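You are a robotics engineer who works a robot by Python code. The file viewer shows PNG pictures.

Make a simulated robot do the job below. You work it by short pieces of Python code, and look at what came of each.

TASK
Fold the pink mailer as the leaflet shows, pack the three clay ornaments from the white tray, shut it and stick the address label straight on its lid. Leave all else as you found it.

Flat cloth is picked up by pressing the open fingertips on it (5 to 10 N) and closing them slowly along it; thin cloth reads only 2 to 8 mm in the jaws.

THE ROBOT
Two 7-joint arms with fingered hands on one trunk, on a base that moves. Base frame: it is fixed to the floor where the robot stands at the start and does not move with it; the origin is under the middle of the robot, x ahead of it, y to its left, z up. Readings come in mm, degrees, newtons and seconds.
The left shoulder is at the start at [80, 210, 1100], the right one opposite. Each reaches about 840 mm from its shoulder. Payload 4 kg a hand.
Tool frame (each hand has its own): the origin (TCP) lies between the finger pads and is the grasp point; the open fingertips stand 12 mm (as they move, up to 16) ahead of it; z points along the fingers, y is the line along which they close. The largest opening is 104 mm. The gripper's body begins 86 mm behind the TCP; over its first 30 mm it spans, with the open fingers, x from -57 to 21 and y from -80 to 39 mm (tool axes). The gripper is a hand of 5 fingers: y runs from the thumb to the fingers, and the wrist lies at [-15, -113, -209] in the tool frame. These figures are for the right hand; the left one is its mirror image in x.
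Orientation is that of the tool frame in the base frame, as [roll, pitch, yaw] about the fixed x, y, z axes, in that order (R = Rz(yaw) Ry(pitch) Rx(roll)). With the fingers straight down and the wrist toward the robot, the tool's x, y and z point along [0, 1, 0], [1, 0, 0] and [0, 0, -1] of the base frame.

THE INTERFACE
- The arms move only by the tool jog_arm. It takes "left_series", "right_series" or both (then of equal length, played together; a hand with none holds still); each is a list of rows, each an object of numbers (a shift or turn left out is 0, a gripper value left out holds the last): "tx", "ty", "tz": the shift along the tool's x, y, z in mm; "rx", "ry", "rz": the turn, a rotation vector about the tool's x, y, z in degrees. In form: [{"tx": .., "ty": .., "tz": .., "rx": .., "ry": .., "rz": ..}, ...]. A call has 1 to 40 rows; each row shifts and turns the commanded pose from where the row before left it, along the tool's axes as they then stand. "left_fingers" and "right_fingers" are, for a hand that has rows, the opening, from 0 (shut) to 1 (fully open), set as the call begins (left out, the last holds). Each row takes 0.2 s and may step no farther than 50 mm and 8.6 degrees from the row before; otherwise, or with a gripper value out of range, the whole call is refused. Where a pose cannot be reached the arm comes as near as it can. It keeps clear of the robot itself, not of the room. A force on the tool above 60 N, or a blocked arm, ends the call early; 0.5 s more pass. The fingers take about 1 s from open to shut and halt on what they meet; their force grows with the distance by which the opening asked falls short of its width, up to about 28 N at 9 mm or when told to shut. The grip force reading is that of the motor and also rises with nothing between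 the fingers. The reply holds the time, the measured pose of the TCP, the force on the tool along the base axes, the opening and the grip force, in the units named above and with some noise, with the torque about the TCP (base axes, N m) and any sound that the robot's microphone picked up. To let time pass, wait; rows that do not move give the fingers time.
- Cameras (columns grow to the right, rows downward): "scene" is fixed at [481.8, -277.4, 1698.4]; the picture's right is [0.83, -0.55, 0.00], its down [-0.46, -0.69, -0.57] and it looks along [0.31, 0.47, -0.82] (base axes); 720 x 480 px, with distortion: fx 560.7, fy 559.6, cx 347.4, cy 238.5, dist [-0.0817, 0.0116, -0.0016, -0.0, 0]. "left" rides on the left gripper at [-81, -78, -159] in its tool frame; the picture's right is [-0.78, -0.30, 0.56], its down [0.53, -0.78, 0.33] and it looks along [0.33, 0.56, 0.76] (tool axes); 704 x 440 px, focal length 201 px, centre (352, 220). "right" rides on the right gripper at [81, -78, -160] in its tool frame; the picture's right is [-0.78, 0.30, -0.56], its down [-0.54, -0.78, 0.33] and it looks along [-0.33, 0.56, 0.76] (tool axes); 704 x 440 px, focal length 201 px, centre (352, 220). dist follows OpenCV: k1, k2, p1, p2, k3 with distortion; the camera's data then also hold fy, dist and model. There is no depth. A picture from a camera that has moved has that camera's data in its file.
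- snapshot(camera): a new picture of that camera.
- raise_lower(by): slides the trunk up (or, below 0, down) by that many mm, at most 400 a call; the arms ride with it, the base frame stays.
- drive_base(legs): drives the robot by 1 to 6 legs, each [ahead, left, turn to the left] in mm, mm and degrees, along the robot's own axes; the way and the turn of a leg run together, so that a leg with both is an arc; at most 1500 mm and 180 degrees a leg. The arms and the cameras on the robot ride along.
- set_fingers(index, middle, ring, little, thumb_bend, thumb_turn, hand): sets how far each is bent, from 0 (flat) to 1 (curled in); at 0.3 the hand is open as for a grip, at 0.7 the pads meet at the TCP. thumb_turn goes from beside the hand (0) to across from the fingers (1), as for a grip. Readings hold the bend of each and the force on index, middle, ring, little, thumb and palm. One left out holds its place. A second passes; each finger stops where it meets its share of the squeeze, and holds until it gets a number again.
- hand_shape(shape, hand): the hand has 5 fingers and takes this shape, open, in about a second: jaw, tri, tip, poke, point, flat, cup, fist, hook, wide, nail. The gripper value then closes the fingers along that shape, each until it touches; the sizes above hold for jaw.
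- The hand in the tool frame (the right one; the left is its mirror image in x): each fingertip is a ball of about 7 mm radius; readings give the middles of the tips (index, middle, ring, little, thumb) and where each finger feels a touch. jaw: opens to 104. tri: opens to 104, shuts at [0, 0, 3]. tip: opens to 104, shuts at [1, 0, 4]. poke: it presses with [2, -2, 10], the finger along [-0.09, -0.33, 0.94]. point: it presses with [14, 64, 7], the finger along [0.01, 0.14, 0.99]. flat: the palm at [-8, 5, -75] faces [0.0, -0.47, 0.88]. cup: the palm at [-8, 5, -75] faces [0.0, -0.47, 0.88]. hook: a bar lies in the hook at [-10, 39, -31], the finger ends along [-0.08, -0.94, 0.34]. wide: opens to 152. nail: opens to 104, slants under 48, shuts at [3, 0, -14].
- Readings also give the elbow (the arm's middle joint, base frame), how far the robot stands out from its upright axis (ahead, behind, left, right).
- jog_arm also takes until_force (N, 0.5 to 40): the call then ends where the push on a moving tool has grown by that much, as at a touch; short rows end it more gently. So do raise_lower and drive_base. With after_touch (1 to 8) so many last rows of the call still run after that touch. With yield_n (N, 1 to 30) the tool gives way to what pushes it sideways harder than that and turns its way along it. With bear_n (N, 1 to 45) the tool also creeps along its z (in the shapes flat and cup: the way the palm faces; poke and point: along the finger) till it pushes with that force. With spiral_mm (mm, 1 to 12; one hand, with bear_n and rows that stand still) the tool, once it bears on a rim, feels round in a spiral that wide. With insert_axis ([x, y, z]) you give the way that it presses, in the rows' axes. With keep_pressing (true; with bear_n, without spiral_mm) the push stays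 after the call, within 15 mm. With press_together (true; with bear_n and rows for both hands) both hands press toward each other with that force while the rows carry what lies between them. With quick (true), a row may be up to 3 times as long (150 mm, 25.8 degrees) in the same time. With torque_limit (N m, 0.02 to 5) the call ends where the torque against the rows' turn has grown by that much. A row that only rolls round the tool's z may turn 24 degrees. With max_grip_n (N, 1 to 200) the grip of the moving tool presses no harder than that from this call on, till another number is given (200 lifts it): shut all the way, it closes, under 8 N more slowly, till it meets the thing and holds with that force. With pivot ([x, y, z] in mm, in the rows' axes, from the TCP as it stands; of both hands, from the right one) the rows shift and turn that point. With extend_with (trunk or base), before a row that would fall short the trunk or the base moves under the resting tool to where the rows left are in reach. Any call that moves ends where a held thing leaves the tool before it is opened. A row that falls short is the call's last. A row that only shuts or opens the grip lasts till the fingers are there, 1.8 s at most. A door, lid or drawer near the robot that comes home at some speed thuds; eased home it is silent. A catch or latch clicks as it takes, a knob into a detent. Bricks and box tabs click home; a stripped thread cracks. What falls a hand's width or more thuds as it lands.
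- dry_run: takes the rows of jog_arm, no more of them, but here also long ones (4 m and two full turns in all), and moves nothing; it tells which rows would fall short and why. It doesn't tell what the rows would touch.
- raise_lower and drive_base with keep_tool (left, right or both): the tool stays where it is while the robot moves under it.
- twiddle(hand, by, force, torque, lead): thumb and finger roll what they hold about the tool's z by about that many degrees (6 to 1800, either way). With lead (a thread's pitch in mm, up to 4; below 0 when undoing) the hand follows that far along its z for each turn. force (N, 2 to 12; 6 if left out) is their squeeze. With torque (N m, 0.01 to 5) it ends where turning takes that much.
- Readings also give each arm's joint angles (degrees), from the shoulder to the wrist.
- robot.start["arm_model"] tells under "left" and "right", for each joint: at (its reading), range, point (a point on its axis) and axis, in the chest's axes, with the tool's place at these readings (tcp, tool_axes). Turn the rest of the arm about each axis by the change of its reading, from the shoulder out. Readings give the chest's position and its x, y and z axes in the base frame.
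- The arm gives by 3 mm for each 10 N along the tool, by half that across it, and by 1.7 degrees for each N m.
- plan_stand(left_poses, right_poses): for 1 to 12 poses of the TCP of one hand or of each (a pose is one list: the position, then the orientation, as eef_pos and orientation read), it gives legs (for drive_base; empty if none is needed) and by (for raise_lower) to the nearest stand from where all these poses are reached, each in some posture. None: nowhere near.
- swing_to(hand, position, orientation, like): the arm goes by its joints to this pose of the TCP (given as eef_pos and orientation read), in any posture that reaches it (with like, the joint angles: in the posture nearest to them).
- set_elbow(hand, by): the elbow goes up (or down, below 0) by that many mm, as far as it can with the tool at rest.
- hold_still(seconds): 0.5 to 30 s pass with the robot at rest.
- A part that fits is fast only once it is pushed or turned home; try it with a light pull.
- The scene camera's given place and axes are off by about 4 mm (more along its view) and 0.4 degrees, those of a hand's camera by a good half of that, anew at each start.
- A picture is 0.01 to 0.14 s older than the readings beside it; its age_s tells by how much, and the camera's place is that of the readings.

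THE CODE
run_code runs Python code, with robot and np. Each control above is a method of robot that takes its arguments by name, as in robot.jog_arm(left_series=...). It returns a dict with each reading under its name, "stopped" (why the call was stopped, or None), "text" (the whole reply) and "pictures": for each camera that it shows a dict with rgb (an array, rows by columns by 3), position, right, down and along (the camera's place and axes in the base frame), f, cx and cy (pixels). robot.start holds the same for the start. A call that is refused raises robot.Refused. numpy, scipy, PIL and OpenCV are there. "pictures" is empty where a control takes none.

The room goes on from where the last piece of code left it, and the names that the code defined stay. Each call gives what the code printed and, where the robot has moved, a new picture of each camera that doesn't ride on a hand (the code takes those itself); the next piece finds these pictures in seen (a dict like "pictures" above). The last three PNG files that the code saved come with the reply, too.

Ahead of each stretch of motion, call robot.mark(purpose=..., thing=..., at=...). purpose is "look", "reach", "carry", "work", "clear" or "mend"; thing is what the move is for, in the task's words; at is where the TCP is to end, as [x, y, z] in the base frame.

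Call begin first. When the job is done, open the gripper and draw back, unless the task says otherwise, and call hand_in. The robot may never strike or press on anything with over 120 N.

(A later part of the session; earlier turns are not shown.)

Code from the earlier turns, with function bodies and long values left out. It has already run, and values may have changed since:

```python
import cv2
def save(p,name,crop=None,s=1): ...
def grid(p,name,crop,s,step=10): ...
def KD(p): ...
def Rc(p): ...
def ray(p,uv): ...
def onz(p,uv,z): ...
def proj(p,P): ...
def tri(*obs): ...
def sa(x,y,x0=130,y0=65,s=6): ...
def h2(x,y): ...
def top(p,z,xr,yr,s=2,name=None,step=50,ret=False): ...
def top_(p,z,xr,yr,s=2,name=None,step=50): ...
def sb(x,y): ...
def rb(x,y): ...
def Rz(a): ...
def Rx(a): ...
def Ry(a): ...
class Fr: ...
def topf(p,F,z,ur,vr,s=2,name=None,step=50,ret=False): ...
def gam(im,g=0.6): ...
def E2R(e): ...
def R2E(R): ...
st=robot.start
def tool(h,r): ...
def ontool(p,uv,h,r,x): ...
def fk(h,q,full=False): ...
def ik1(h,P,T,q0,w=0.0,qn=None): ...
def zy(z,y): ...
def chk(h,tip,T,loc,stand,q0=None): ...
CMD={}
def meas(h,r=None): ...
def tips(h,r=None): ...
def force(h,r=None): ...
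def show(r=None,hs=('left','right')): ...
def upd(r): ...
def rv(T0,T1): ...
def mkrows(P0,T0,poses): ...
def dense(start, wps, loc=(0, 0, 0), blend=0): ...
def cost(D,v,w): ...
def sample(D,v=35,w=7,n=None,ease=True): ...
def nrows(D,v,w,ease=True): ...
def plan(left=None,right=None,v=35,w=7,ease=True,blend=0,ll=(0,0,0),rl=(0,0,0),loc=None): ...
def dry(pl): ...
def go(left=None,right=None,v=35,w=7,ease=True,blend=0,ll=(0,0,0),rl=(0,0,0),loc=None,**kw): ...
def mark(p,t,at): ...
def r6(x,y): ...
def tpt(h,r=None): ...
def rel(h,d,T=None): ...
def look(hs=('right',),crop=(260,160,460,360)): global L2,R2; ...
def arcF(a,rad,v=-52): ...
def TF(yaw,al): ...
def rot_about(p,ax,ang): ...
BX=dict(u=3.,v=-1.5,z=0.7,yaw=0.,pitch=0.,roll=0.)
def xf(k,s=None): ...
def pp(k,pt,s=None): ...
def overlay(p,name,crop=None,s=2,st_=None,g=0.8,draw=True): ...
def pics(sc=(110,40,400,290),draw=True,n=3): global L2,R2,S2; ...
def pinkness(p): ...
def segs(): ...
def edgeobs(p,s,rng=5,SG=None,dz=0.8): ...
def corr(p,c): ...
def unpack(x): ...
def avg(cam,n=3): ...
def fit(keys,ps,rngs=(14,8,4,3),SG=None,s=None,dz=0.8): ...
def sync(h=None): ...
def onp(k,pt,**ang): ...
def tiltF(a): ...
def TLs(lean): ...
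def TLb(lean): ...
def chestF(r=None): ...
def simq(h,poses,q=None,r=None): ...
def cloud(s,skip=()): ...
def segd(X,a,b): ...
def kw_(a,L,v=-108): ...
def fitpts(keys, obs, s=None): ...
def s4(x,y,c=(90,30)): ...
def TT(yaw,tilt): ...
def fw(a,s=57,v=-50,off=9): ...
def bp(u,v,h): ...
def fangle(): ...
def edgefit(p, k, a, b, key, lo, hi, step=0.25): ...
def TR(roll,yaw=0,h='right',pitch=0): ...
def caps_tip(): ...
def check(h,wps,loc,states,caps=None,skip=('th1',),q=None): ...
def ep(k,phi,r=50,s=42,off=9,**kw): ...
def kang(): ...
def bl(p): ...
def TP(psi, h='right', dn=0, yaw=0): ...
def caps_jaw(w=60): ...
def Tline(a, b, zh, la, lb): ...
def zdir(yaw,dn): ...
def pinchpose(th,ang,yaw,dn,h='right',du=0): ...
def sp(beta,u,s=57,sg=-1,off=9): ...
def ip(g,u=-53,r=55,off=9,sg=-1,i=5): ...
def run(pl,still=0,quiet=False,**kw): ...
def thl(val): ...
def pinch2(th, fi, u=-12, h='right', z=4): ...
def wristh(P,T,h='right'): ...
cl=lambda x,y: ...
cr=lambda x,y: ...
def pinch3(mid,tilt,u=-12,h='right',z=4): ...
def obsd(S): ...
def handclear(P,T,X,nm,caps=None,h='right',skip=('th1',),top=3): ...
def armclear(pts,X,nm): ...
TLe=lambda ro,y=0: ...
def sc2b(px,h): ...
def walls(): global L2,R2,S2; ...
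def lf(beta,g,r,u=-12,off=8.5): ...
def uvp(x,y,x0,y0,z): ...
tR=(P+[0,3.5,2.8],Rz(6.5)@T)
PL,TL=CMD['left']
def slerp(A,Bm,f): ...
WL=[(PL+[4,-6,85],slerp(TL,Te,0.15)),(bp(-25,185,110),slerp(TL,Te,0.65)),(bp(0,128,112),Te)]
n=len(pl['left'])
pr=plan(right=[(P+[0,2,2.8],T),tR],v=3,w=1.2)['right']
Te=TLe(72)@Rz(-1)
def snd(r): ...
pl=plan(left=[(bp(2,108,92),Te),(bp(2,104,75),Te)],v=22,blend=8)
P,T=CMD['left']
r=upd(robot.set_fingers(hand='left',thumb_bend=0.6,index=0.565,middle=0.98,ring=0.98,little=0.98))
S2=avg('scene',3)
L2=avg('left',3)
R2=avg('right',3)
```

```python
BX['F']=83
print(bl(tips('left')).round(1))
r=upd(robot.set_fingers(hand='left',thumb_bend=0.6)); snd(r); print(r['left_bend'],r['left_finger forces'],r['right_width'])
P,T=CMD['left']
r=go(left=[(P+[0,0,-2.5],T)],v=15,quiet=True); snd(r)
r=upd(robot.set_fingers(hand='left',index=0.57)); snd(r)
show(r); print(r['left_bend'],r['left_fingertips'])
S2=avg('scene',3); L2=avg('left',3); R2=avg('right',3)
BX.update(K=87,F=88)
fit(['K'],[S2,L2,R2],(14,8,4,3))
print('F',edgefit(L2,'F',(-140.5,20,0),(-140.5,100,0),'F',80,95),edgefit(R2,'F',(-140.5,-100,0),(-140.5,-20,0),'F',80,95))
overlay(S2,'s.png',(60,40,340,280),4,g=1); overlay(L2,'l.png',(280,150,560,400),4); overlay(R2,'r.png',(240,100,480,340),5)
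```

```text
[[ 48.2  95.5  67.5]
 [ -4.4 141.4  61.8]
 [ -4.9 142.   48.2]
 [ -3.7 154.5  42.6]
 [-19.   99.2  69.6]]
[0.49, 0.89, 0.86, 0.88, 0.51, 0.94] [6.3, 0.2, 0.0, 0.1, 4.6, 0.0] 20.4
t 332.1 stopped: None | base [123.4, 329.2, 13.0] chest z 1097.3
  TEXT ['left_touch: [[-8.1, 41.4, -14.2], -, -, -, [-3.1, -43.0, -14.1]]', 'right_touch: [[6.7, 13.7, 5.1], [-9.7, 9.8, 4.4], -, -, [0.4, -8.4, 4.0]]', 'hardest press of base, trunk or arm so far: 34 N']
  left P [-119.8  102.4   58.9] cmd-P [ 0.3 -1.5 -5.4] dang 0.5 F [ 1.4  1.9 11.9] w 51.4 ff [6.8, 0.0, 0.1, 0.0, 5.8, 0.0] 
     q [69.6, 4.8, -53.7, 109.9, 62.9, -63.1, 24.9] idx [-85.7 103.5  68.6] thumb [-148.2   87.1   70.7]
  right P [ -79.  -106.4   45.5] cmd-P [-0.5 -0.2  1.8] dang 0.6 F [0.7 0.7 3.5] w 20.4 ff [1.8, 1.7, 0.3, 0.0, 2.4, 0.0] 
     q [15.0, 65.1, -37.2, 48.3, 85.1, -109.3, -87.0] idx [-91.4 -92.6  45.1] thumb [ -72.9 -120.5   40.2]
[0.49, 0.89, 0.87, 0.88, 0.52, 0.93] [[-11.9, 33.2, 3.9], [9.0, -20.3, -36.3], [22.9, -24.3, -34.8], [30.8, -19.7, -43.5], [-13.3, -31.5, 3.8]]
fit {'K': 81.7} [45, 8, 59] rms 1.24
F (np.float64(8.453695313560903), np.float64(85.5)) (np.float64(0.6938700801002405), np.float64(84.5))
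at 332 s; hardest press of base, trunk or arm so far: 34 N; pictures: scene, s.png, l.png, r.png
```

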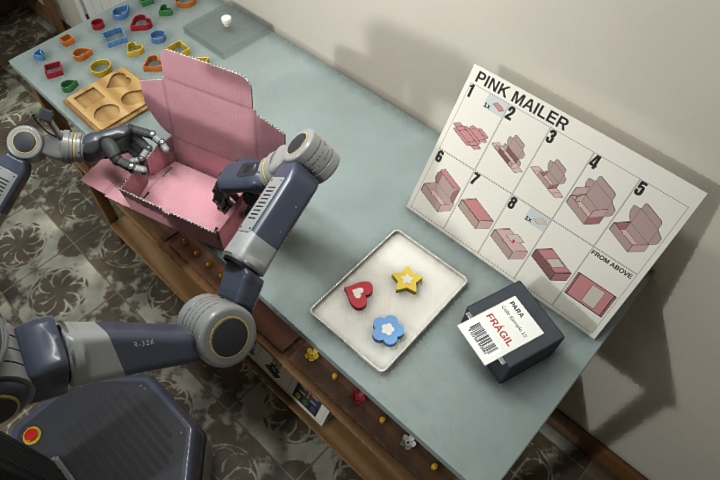

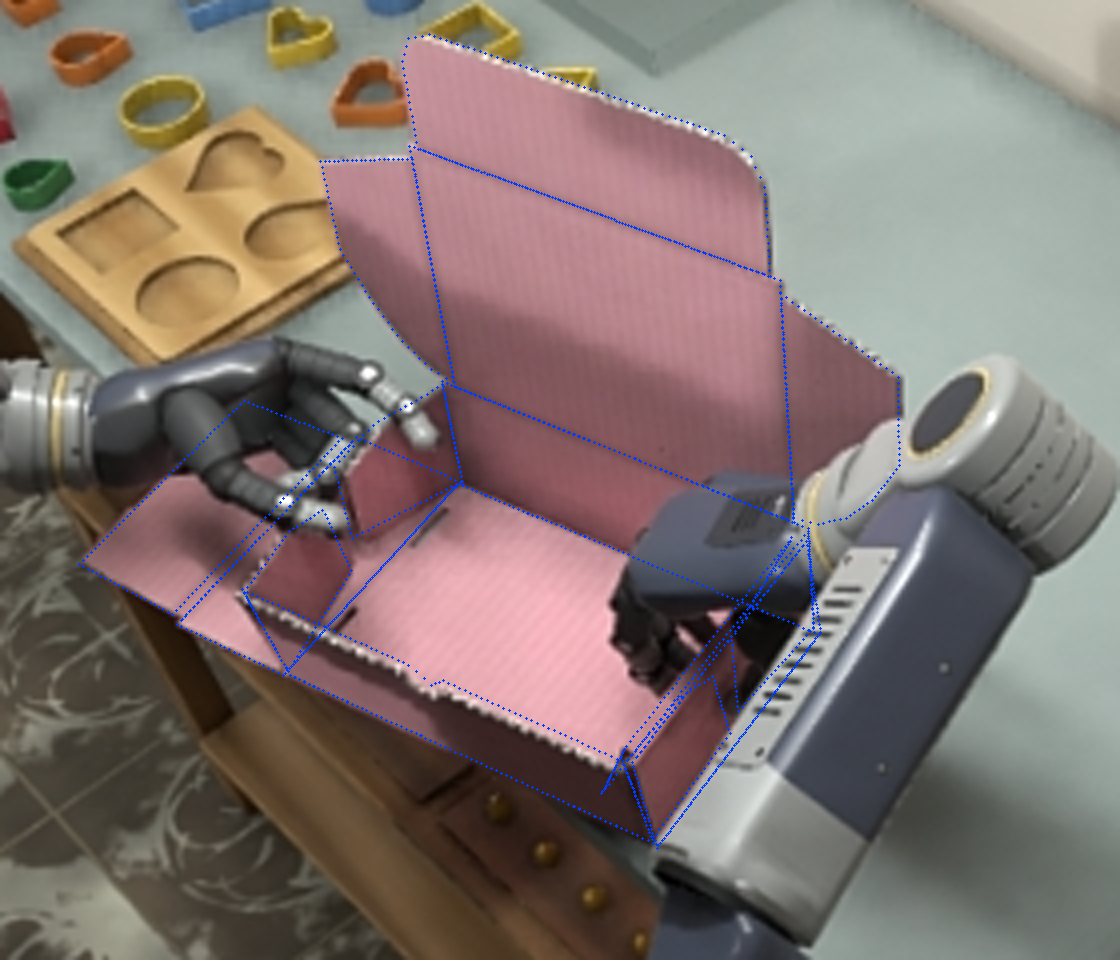

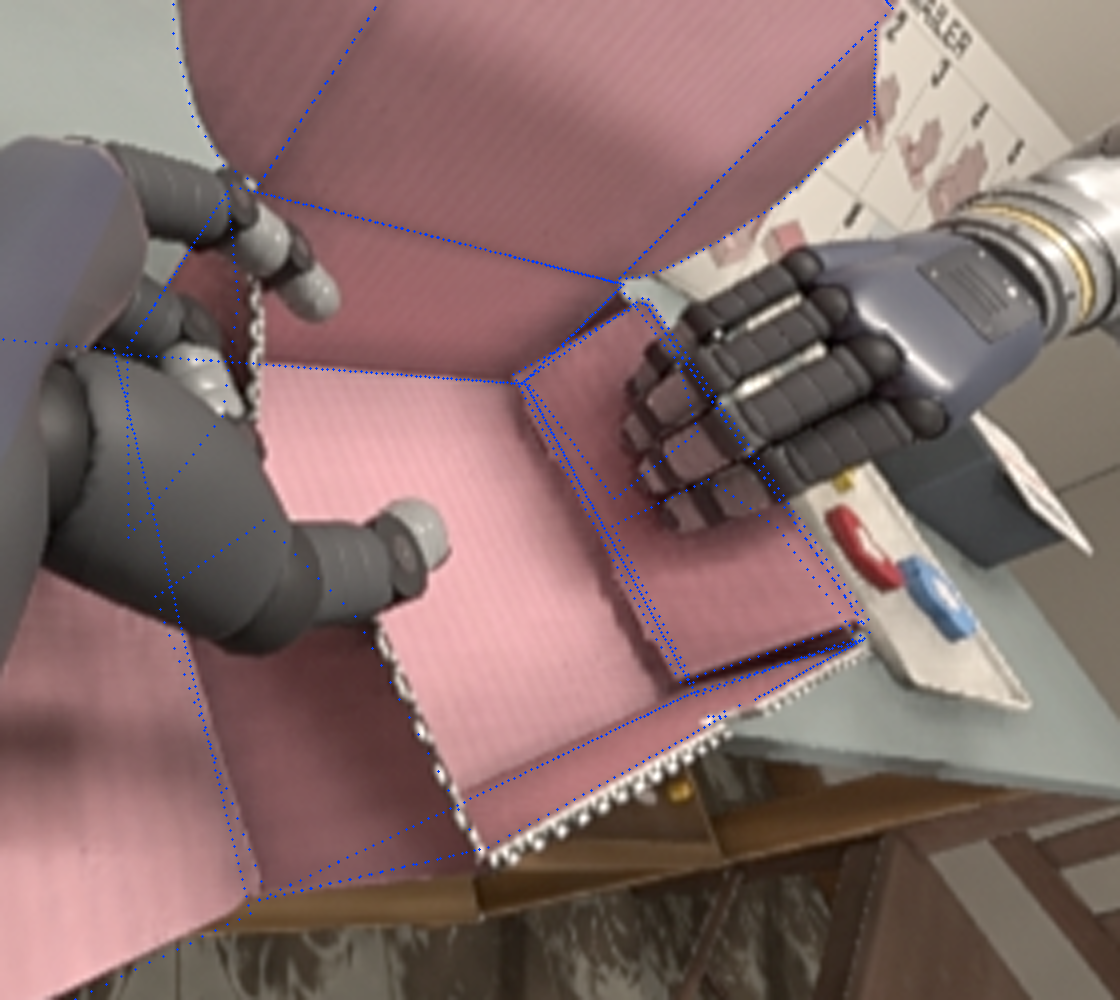

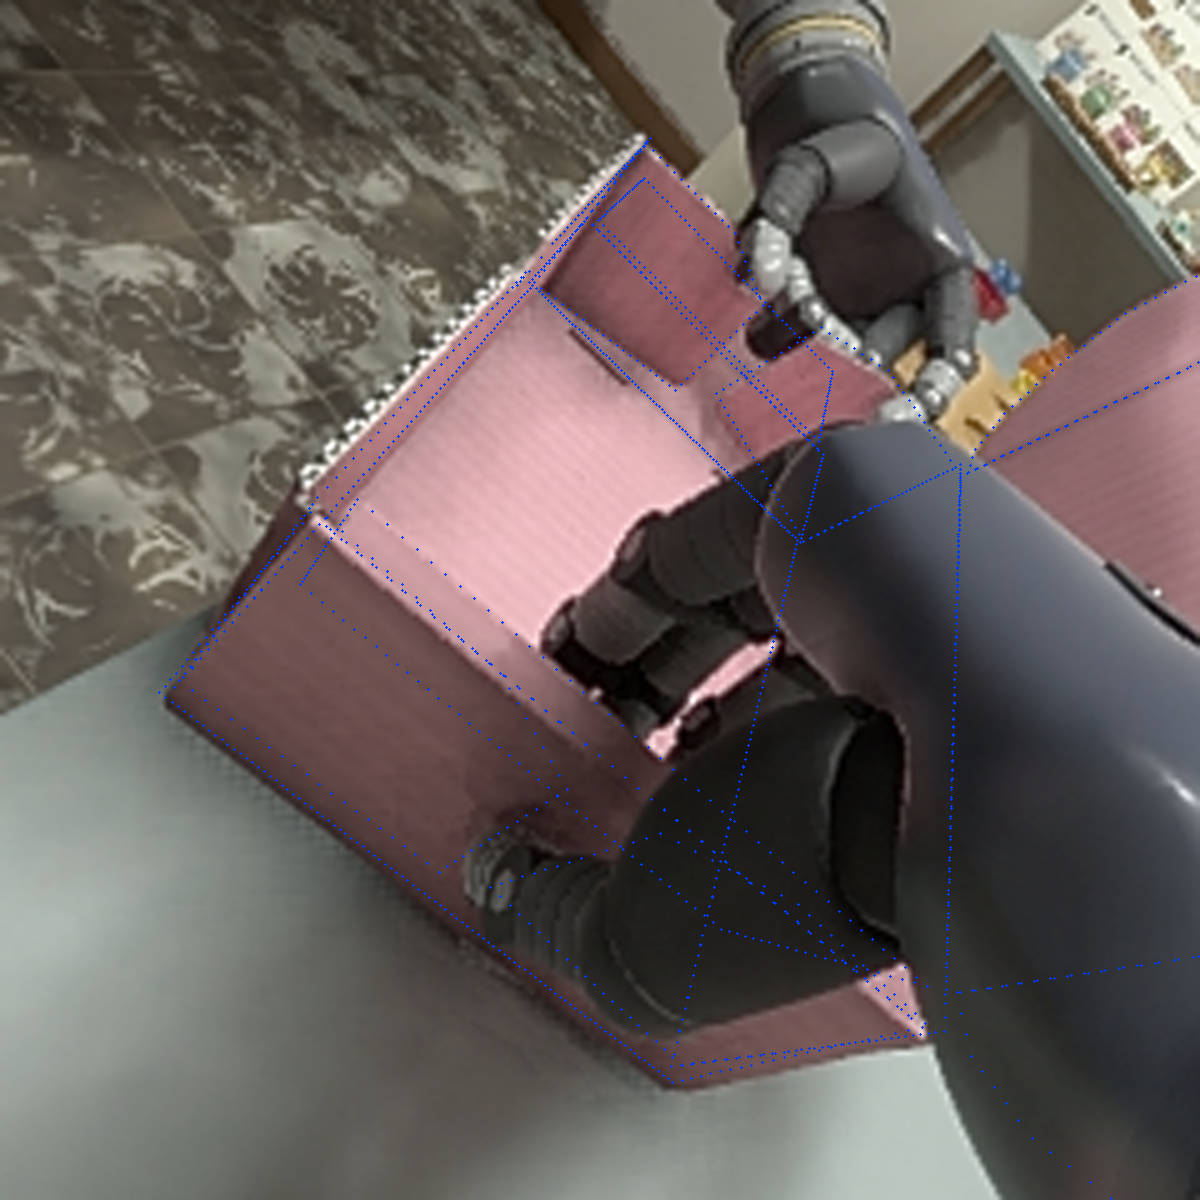

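```python
P,T=CMD['left']
r=go(left=[(P+[0,0,-0.5],T)],v=15,quiet=True,max_grip_n=200); snd(r); print(r['left_bend'],r['left_finger forces'],r['right_width'])
r=upd(robot.set_fingers(hand='left',thumb_bend=0.59,index=0.58)); snd(r)
show(r); print(r['left_bend'],r['left_fingertips'])
S2=avg('scene',3); L2=avg('left',3); R2=avg('right',3)
BX.update(K=87,F=88)
fit(['K'],[S2,L2,R2],(14,8,4,3))
print('F',edgefit(L2,'F',(-140.5,20,0),(-140.5,100,0),'F',80,95),edgefit(R2,'F',(-140.5,-100,0),(-140.5,-20,0),'F',80,95))
overlay(S2,'s.png',(60,40,340,280),4,g=1); overlay(L2,'l.png',(280,150,560,400),4); overlay(R2,'r.png',(240,100,480,340),5)
```

```text
[0.49, 0.89, 0.9, 0.91, 0.52, 0.93] [7.0, 0.0, 0.0, 0.1, 5.8, 0.0] 20.4
t 334.1 stopped: None | base [123.4, 329.1, 13.0] chest z 1097.3
  TEXT ['left_touch: [[-5.9, 38.9, -15.5], [7.9, 0.1, -19.1], -, -, [2.9, -31.3, -13.0]]', 'right_touch: [[6.0, 13.2, 6.2], [-10.3, 10.4, 5.0], -, -, [0.8, -8.6, 2.6]]', 'hardest press of base, trunk or arm so far: 34 N']
  left P [-119.1   99.6   58.5] cmd-P [-0.4  1.3 -5.5] dang 1.2 F [ 1.9 -0.8 14.8] w 34.6 ff [13.5, 0.8, 0.0, 0.0, 0.7, 0.0] 
     q [69.5, 4.7, -53.8, 109.7, 63.3, -62.5, 23.8] idx [-87.6  99.8  66.2] thumb [-135.2   90.2   62.7]
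  right P [ -79.  -106.7   45.2] cmd-P [-0.5  0.1  2.1] dang 0.6 F [1.8 0.5 3.7] w 20.5 ff [1.8, 1.6, 0.1, 0.0, 1.9, 0.0] 
     q [15.0, 65.1, -37.2, 48.3, 85.1, -109.3, -87.0] idx [-91.4 -93.   44.8] thumb [ -74.1 -119.4   39.8]
[0.51, 0.89, 0.97, 0.98, 0.63, 0.98] [[-9.5, 30.7, 4.7], [9.0, -20.3, -36.3], [25.6, -13.4, -57.3], [36.1, -11.7, -63.9], [-5.7, -17.9, 3.6]]
fit {'K': 81.8} [44, 10, 56] rms 0.93
F (np.float64(8.449364540655727), np.float64(87.75)) (np.float64(0.9377321480611885), np.float64(86.25))
at 334 s; hardest press of base, trunk or arm so far: 34 N; pictures: scene, s.png, l.png, r.png
```

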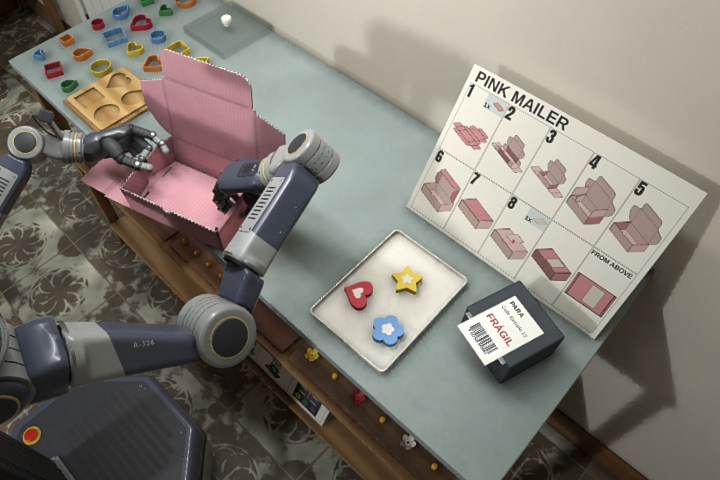

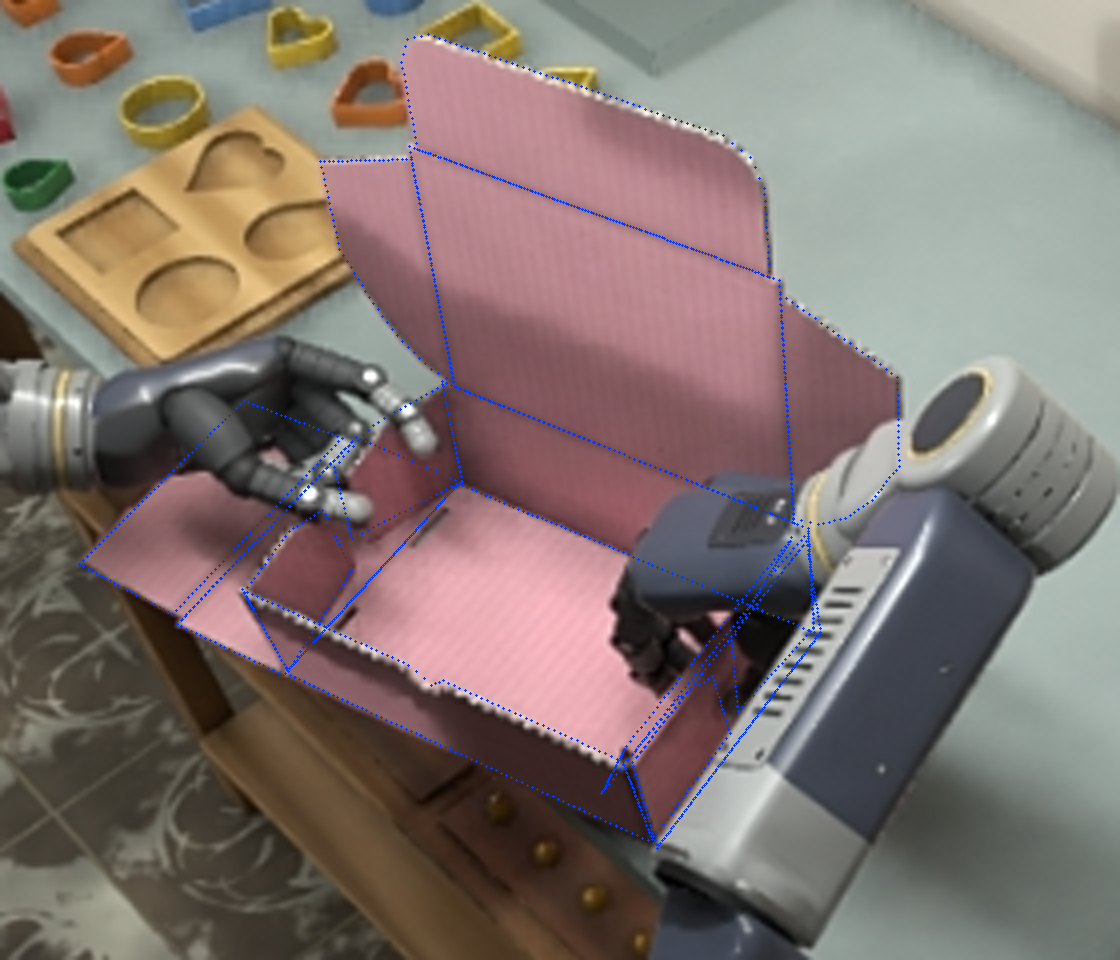

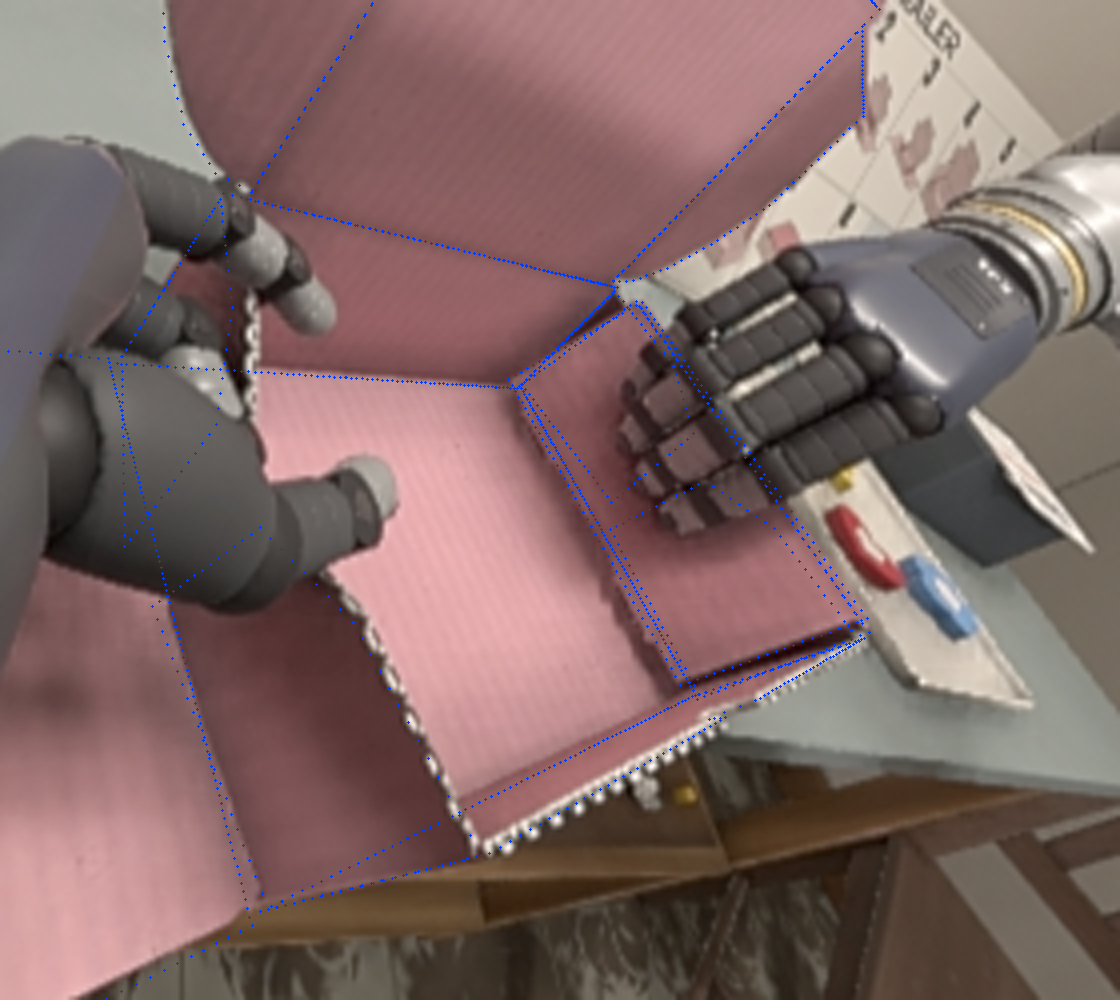

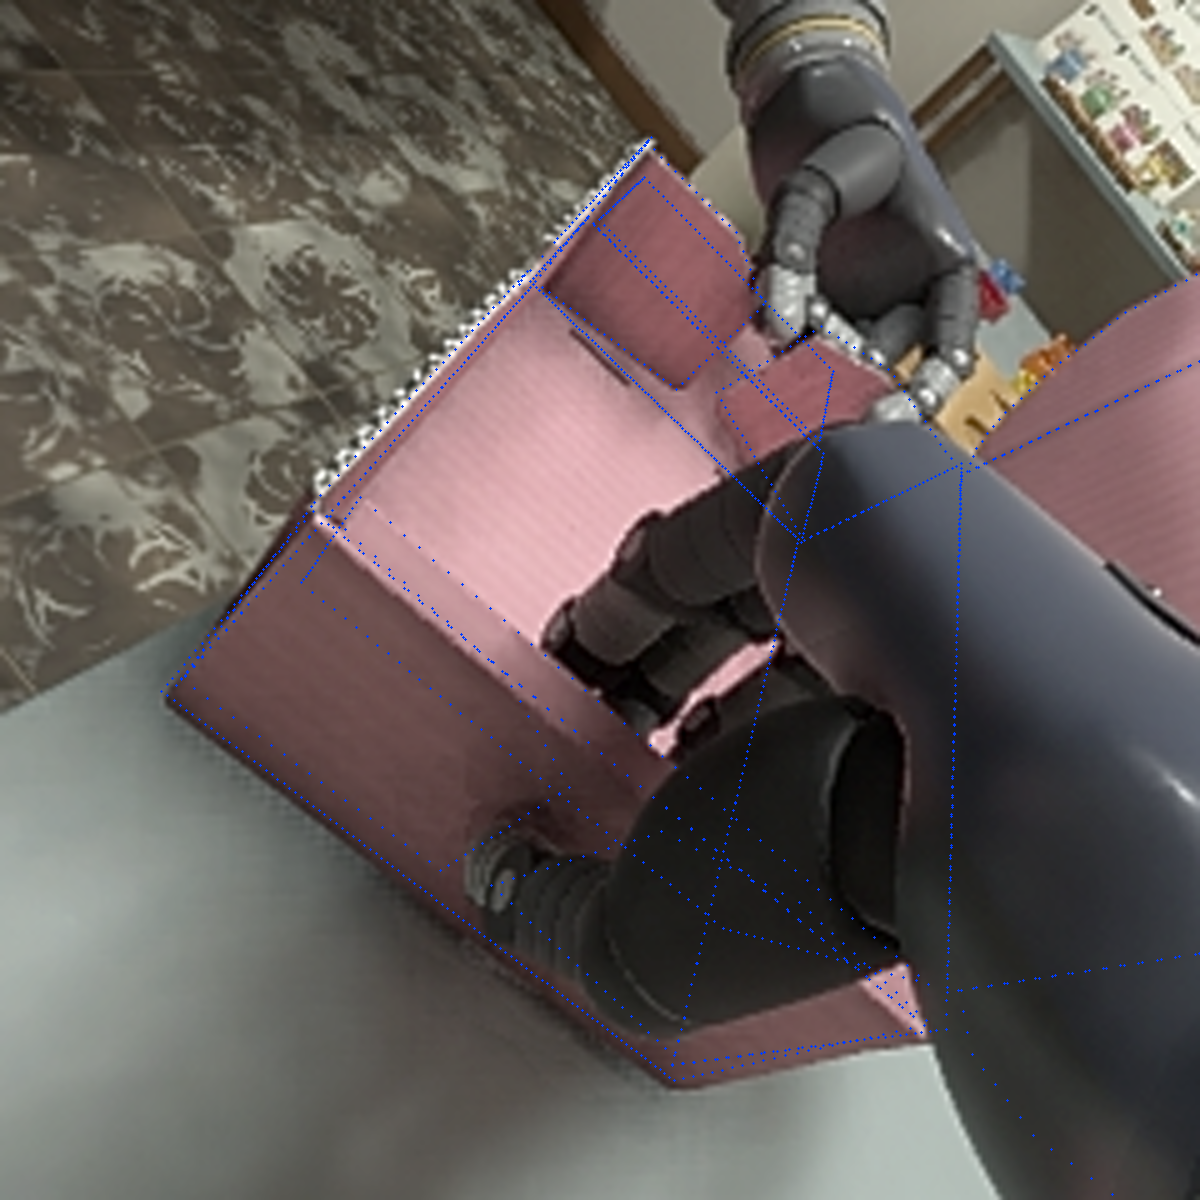

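```python
P,T=CMD['left']
r=go(left=[(P+[0,0,0.5],T@Rz(5))],v=15,w=3,quiet=True); snd(r); print(r['left_bend'],r['left_finger forces'],r['right_width'])
r=upd(robot.set_fingers(hand='left',index=0.6,middle=0.98)); snd(r)
show(r); print(r['left_bend'],r['left_fingertips'])
def look2():
    global S2,L2,R2
    S2=avg('scene',3); L2=avg('left',3); R2=avg('right',3)
    fit(['K'],[S2,L2,R2],(14,8,4,3))
    print('F',edgefit(L2,'F',(-140.5,20,0),(-140.5,100,0),'F',80,95),edgefit(R2,'F',(-140.5,-100,0),(-140.5,-20,0),'F',80,95))
    overlay(S2,'s.png',(60,40,340,280),4,g=1); overlay(L2,'l.png',(280,150,560,400),4); overlay(R2,'r.png',(240,100,480,340),5)
BX['K']=86; look2()
```

```text
[0.51, 0.89, 0.98, 0.98, 0.62, 0.97] [7.3, 0.5, 0.1, 0.0, 4.1, 0.0] 20.5
t 335.9 stopped: None | base [123.4, 329.2, 13.0] chest z 1097.3
  TEXT ['left_touch: [[-2.7, 35.2, -16.2], [7.6, -2.0, -19.5], -, -, [1.2, -30.8, -12.3]]', 'right_touch: [[5.7, 12.1, 4.8], [-9.9, 10.1, 4.5], -, -, [0.3, -9.1, 3.4]]', 'hardest press of base, trunk or arm so far: 34 N']
  left P [-118.    99.2   59.2] cmd-P [-1.6  1.7 -5.7] dang 0.2 F [ 4.  -0.9 10.6] w 28.8 ff [8.1, 0.9, 0.1, 0.0, 3.1, 0.0] 
     q [69.7, 4.6, -53.3, 108.0, 67.5, -62.0, 16.9] idx [-91.   98.6  66.1] thumb [-133.7   90.9   64.5]
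  right P [ -78.9 -106.8   45.1] cmd-P [-0.6  0.1  2.2] dang 0.7 F [1.2 0.6 2.9] w 20.5 ff [1.7, 1.5, 0.1, 0.1, 2.1, 0.0] 
     q [15.0, 65.1, -37.2, 48.4, 85.1, -109.3, -86.9] idx [-91.3 -93.   44.7] thumb [ -74.  -119.4   39.7]
[0.54, 0.91, 0.98, 0.98, 0.63, 0.98] [[-6.8, 26.6, 4.5], [9.3, -18.5, -39.0], [24.2, -12.1, -58.8], [36.1, -11.7, -63.9], [-7.6, -16.8, 2.5]]
fit {'K': 81.9} [43, 7, 63] rms 1.24
F (np.float64(8.065246010703042), np.float64(89.75)) (np.float64(0.6043142530887259), np.float64(88.5))
at 336 s; hardest press of base, trunk or arm so far: 34 N; pictures: scene, s.png, l.png, r.png
```

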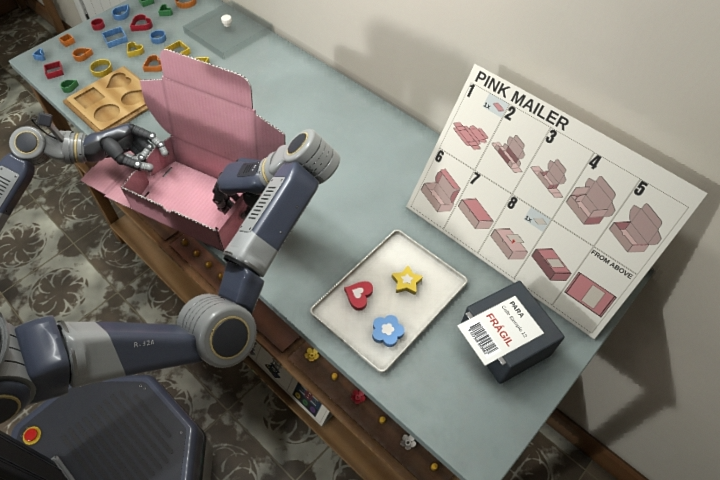

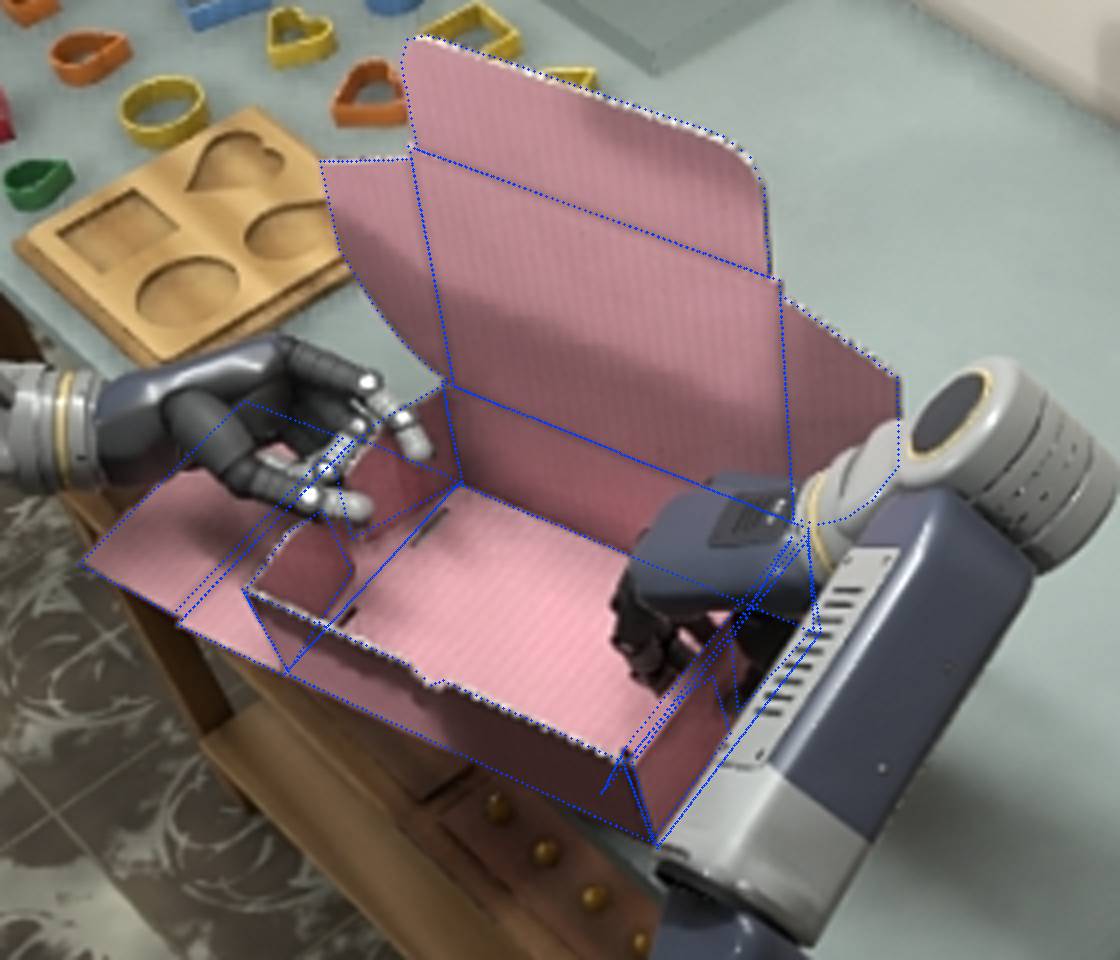

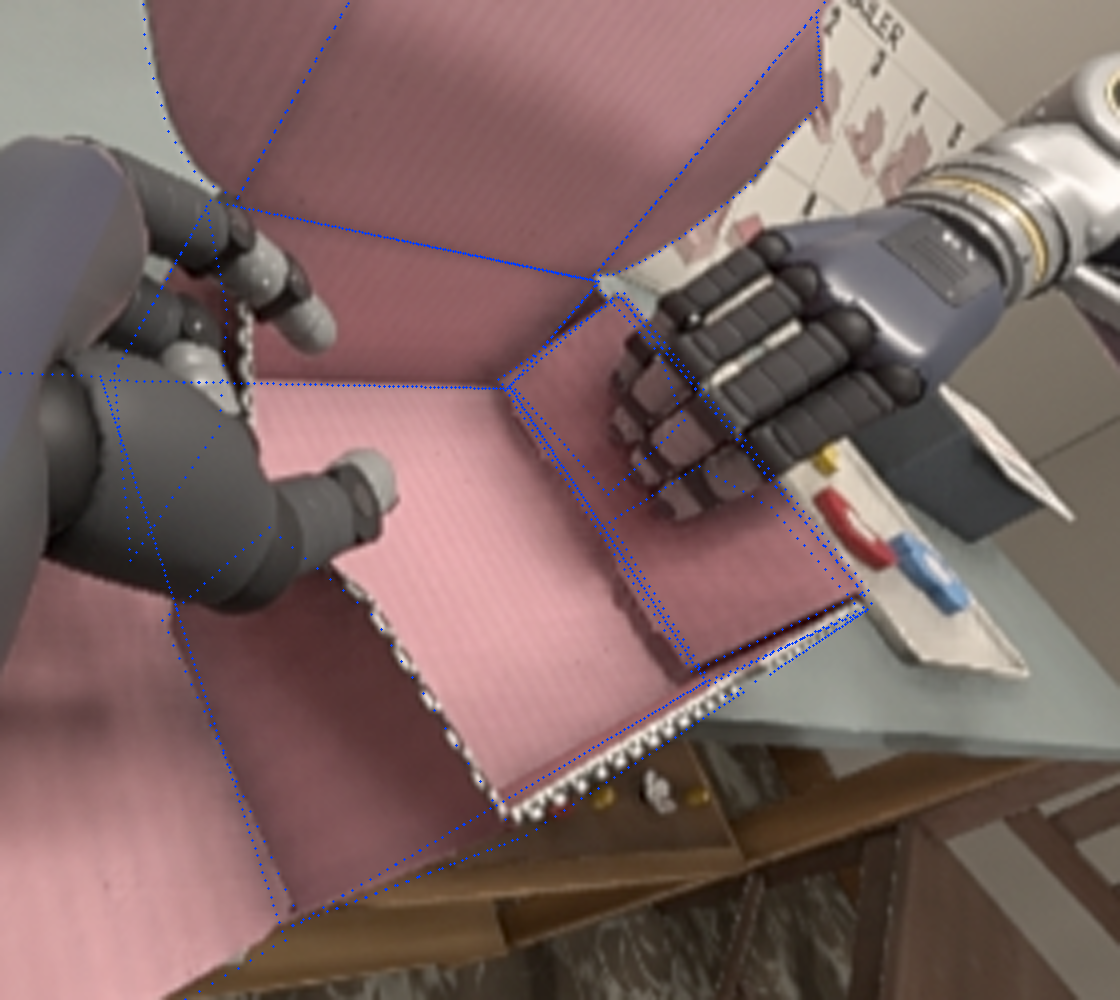

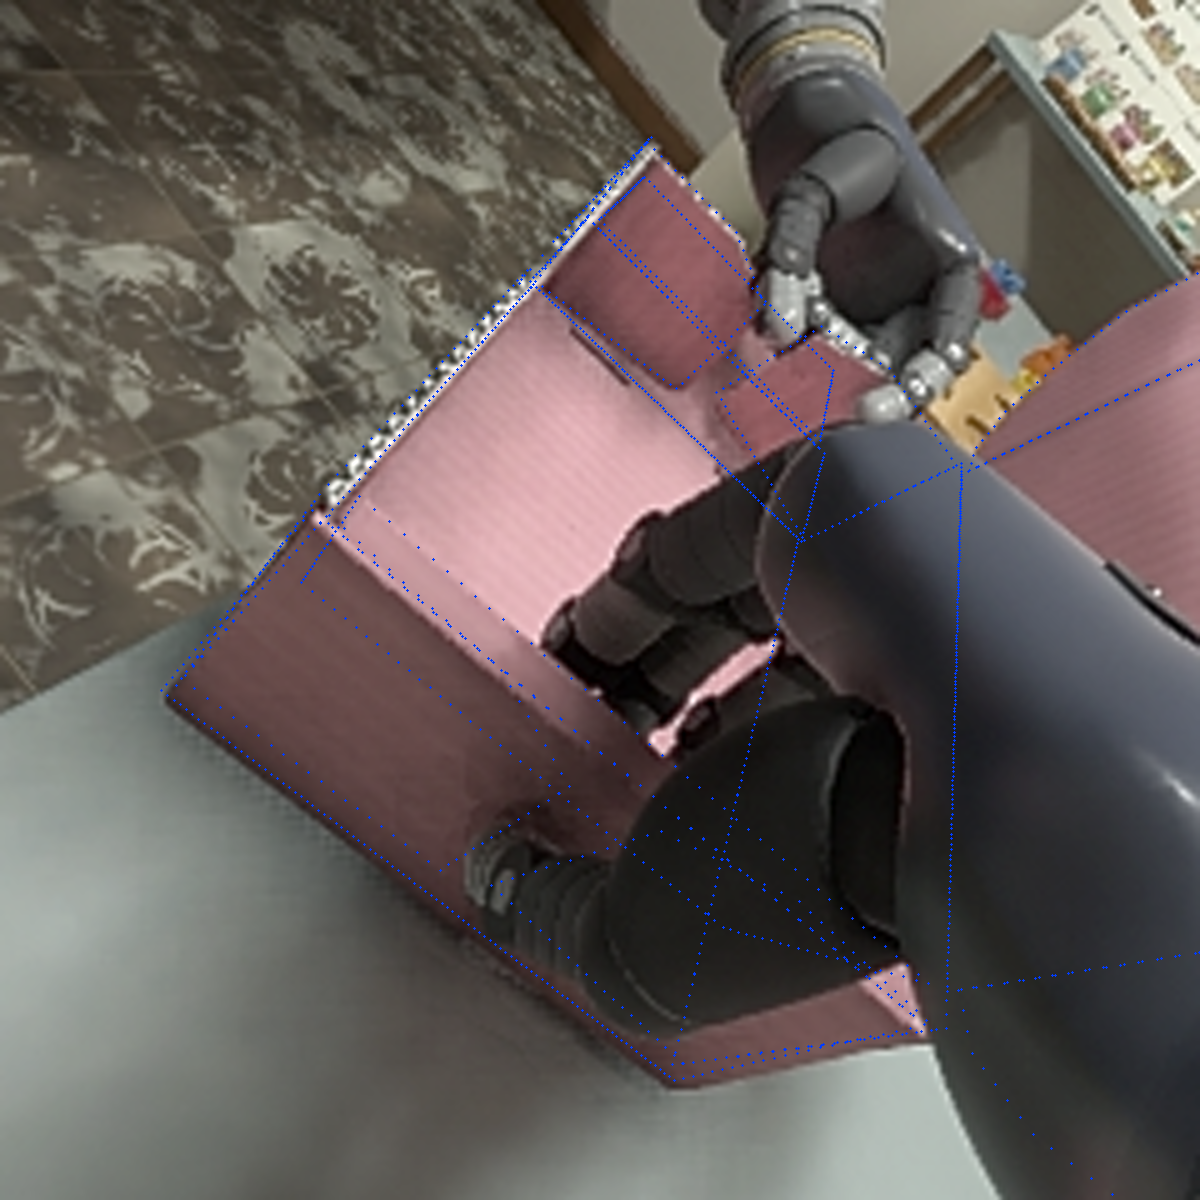

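```python
BX['F']=88.5
print(bl(tips('right')).round(1))
Pm,Tm=meas('right'); P,T=CMD['right']
r=go(right=[(P+Rz(BX['yaw'])@[0,3.5,2.5],T)],v=10,right_fingers=0.29,still=2,quiet=True); snd(r); print(r['stopped'],r['left_finger forces'],force('left'),r['right_width'],r['right_finger forces'])
print(bl(tips('right')).round(1))
look2()
```

```text
[[ -14.6  -90.4   44.7]
 [   0.7  -88.7   44. ]
 [  20.1  -89.8   47.8]
 [  33.5  -88.8   59.8]
 [  -5.5 -120.6   39.7]]
None [6.6, 1.1, 0.0, 0.1, 4.5, 0.1] [ 1.3 -0.6  9.6] 31.3 [0.3, 0.5, 0.0, 0.0, 0.0, 0.1]
[[ -16.3  -81.4   46.4]
 [   0.6  -82.1   46.2]
 [  18.3  -82.8   48.5]
 [  33.   -81.6   61.5]
 [  -3.8 -123.8   39.2]]
fit {'K': 84.5} [35, 8, 52] rms 1.32
F (np.float64(8.845963529156936), np.float64(89.75)) (np.float64(0.3815856878530113), np.float64(89.25))
at 337 s; hardest press of base, trunk or arm so far: 34 N; pictures: scene, s.png, l.png, r.png
```

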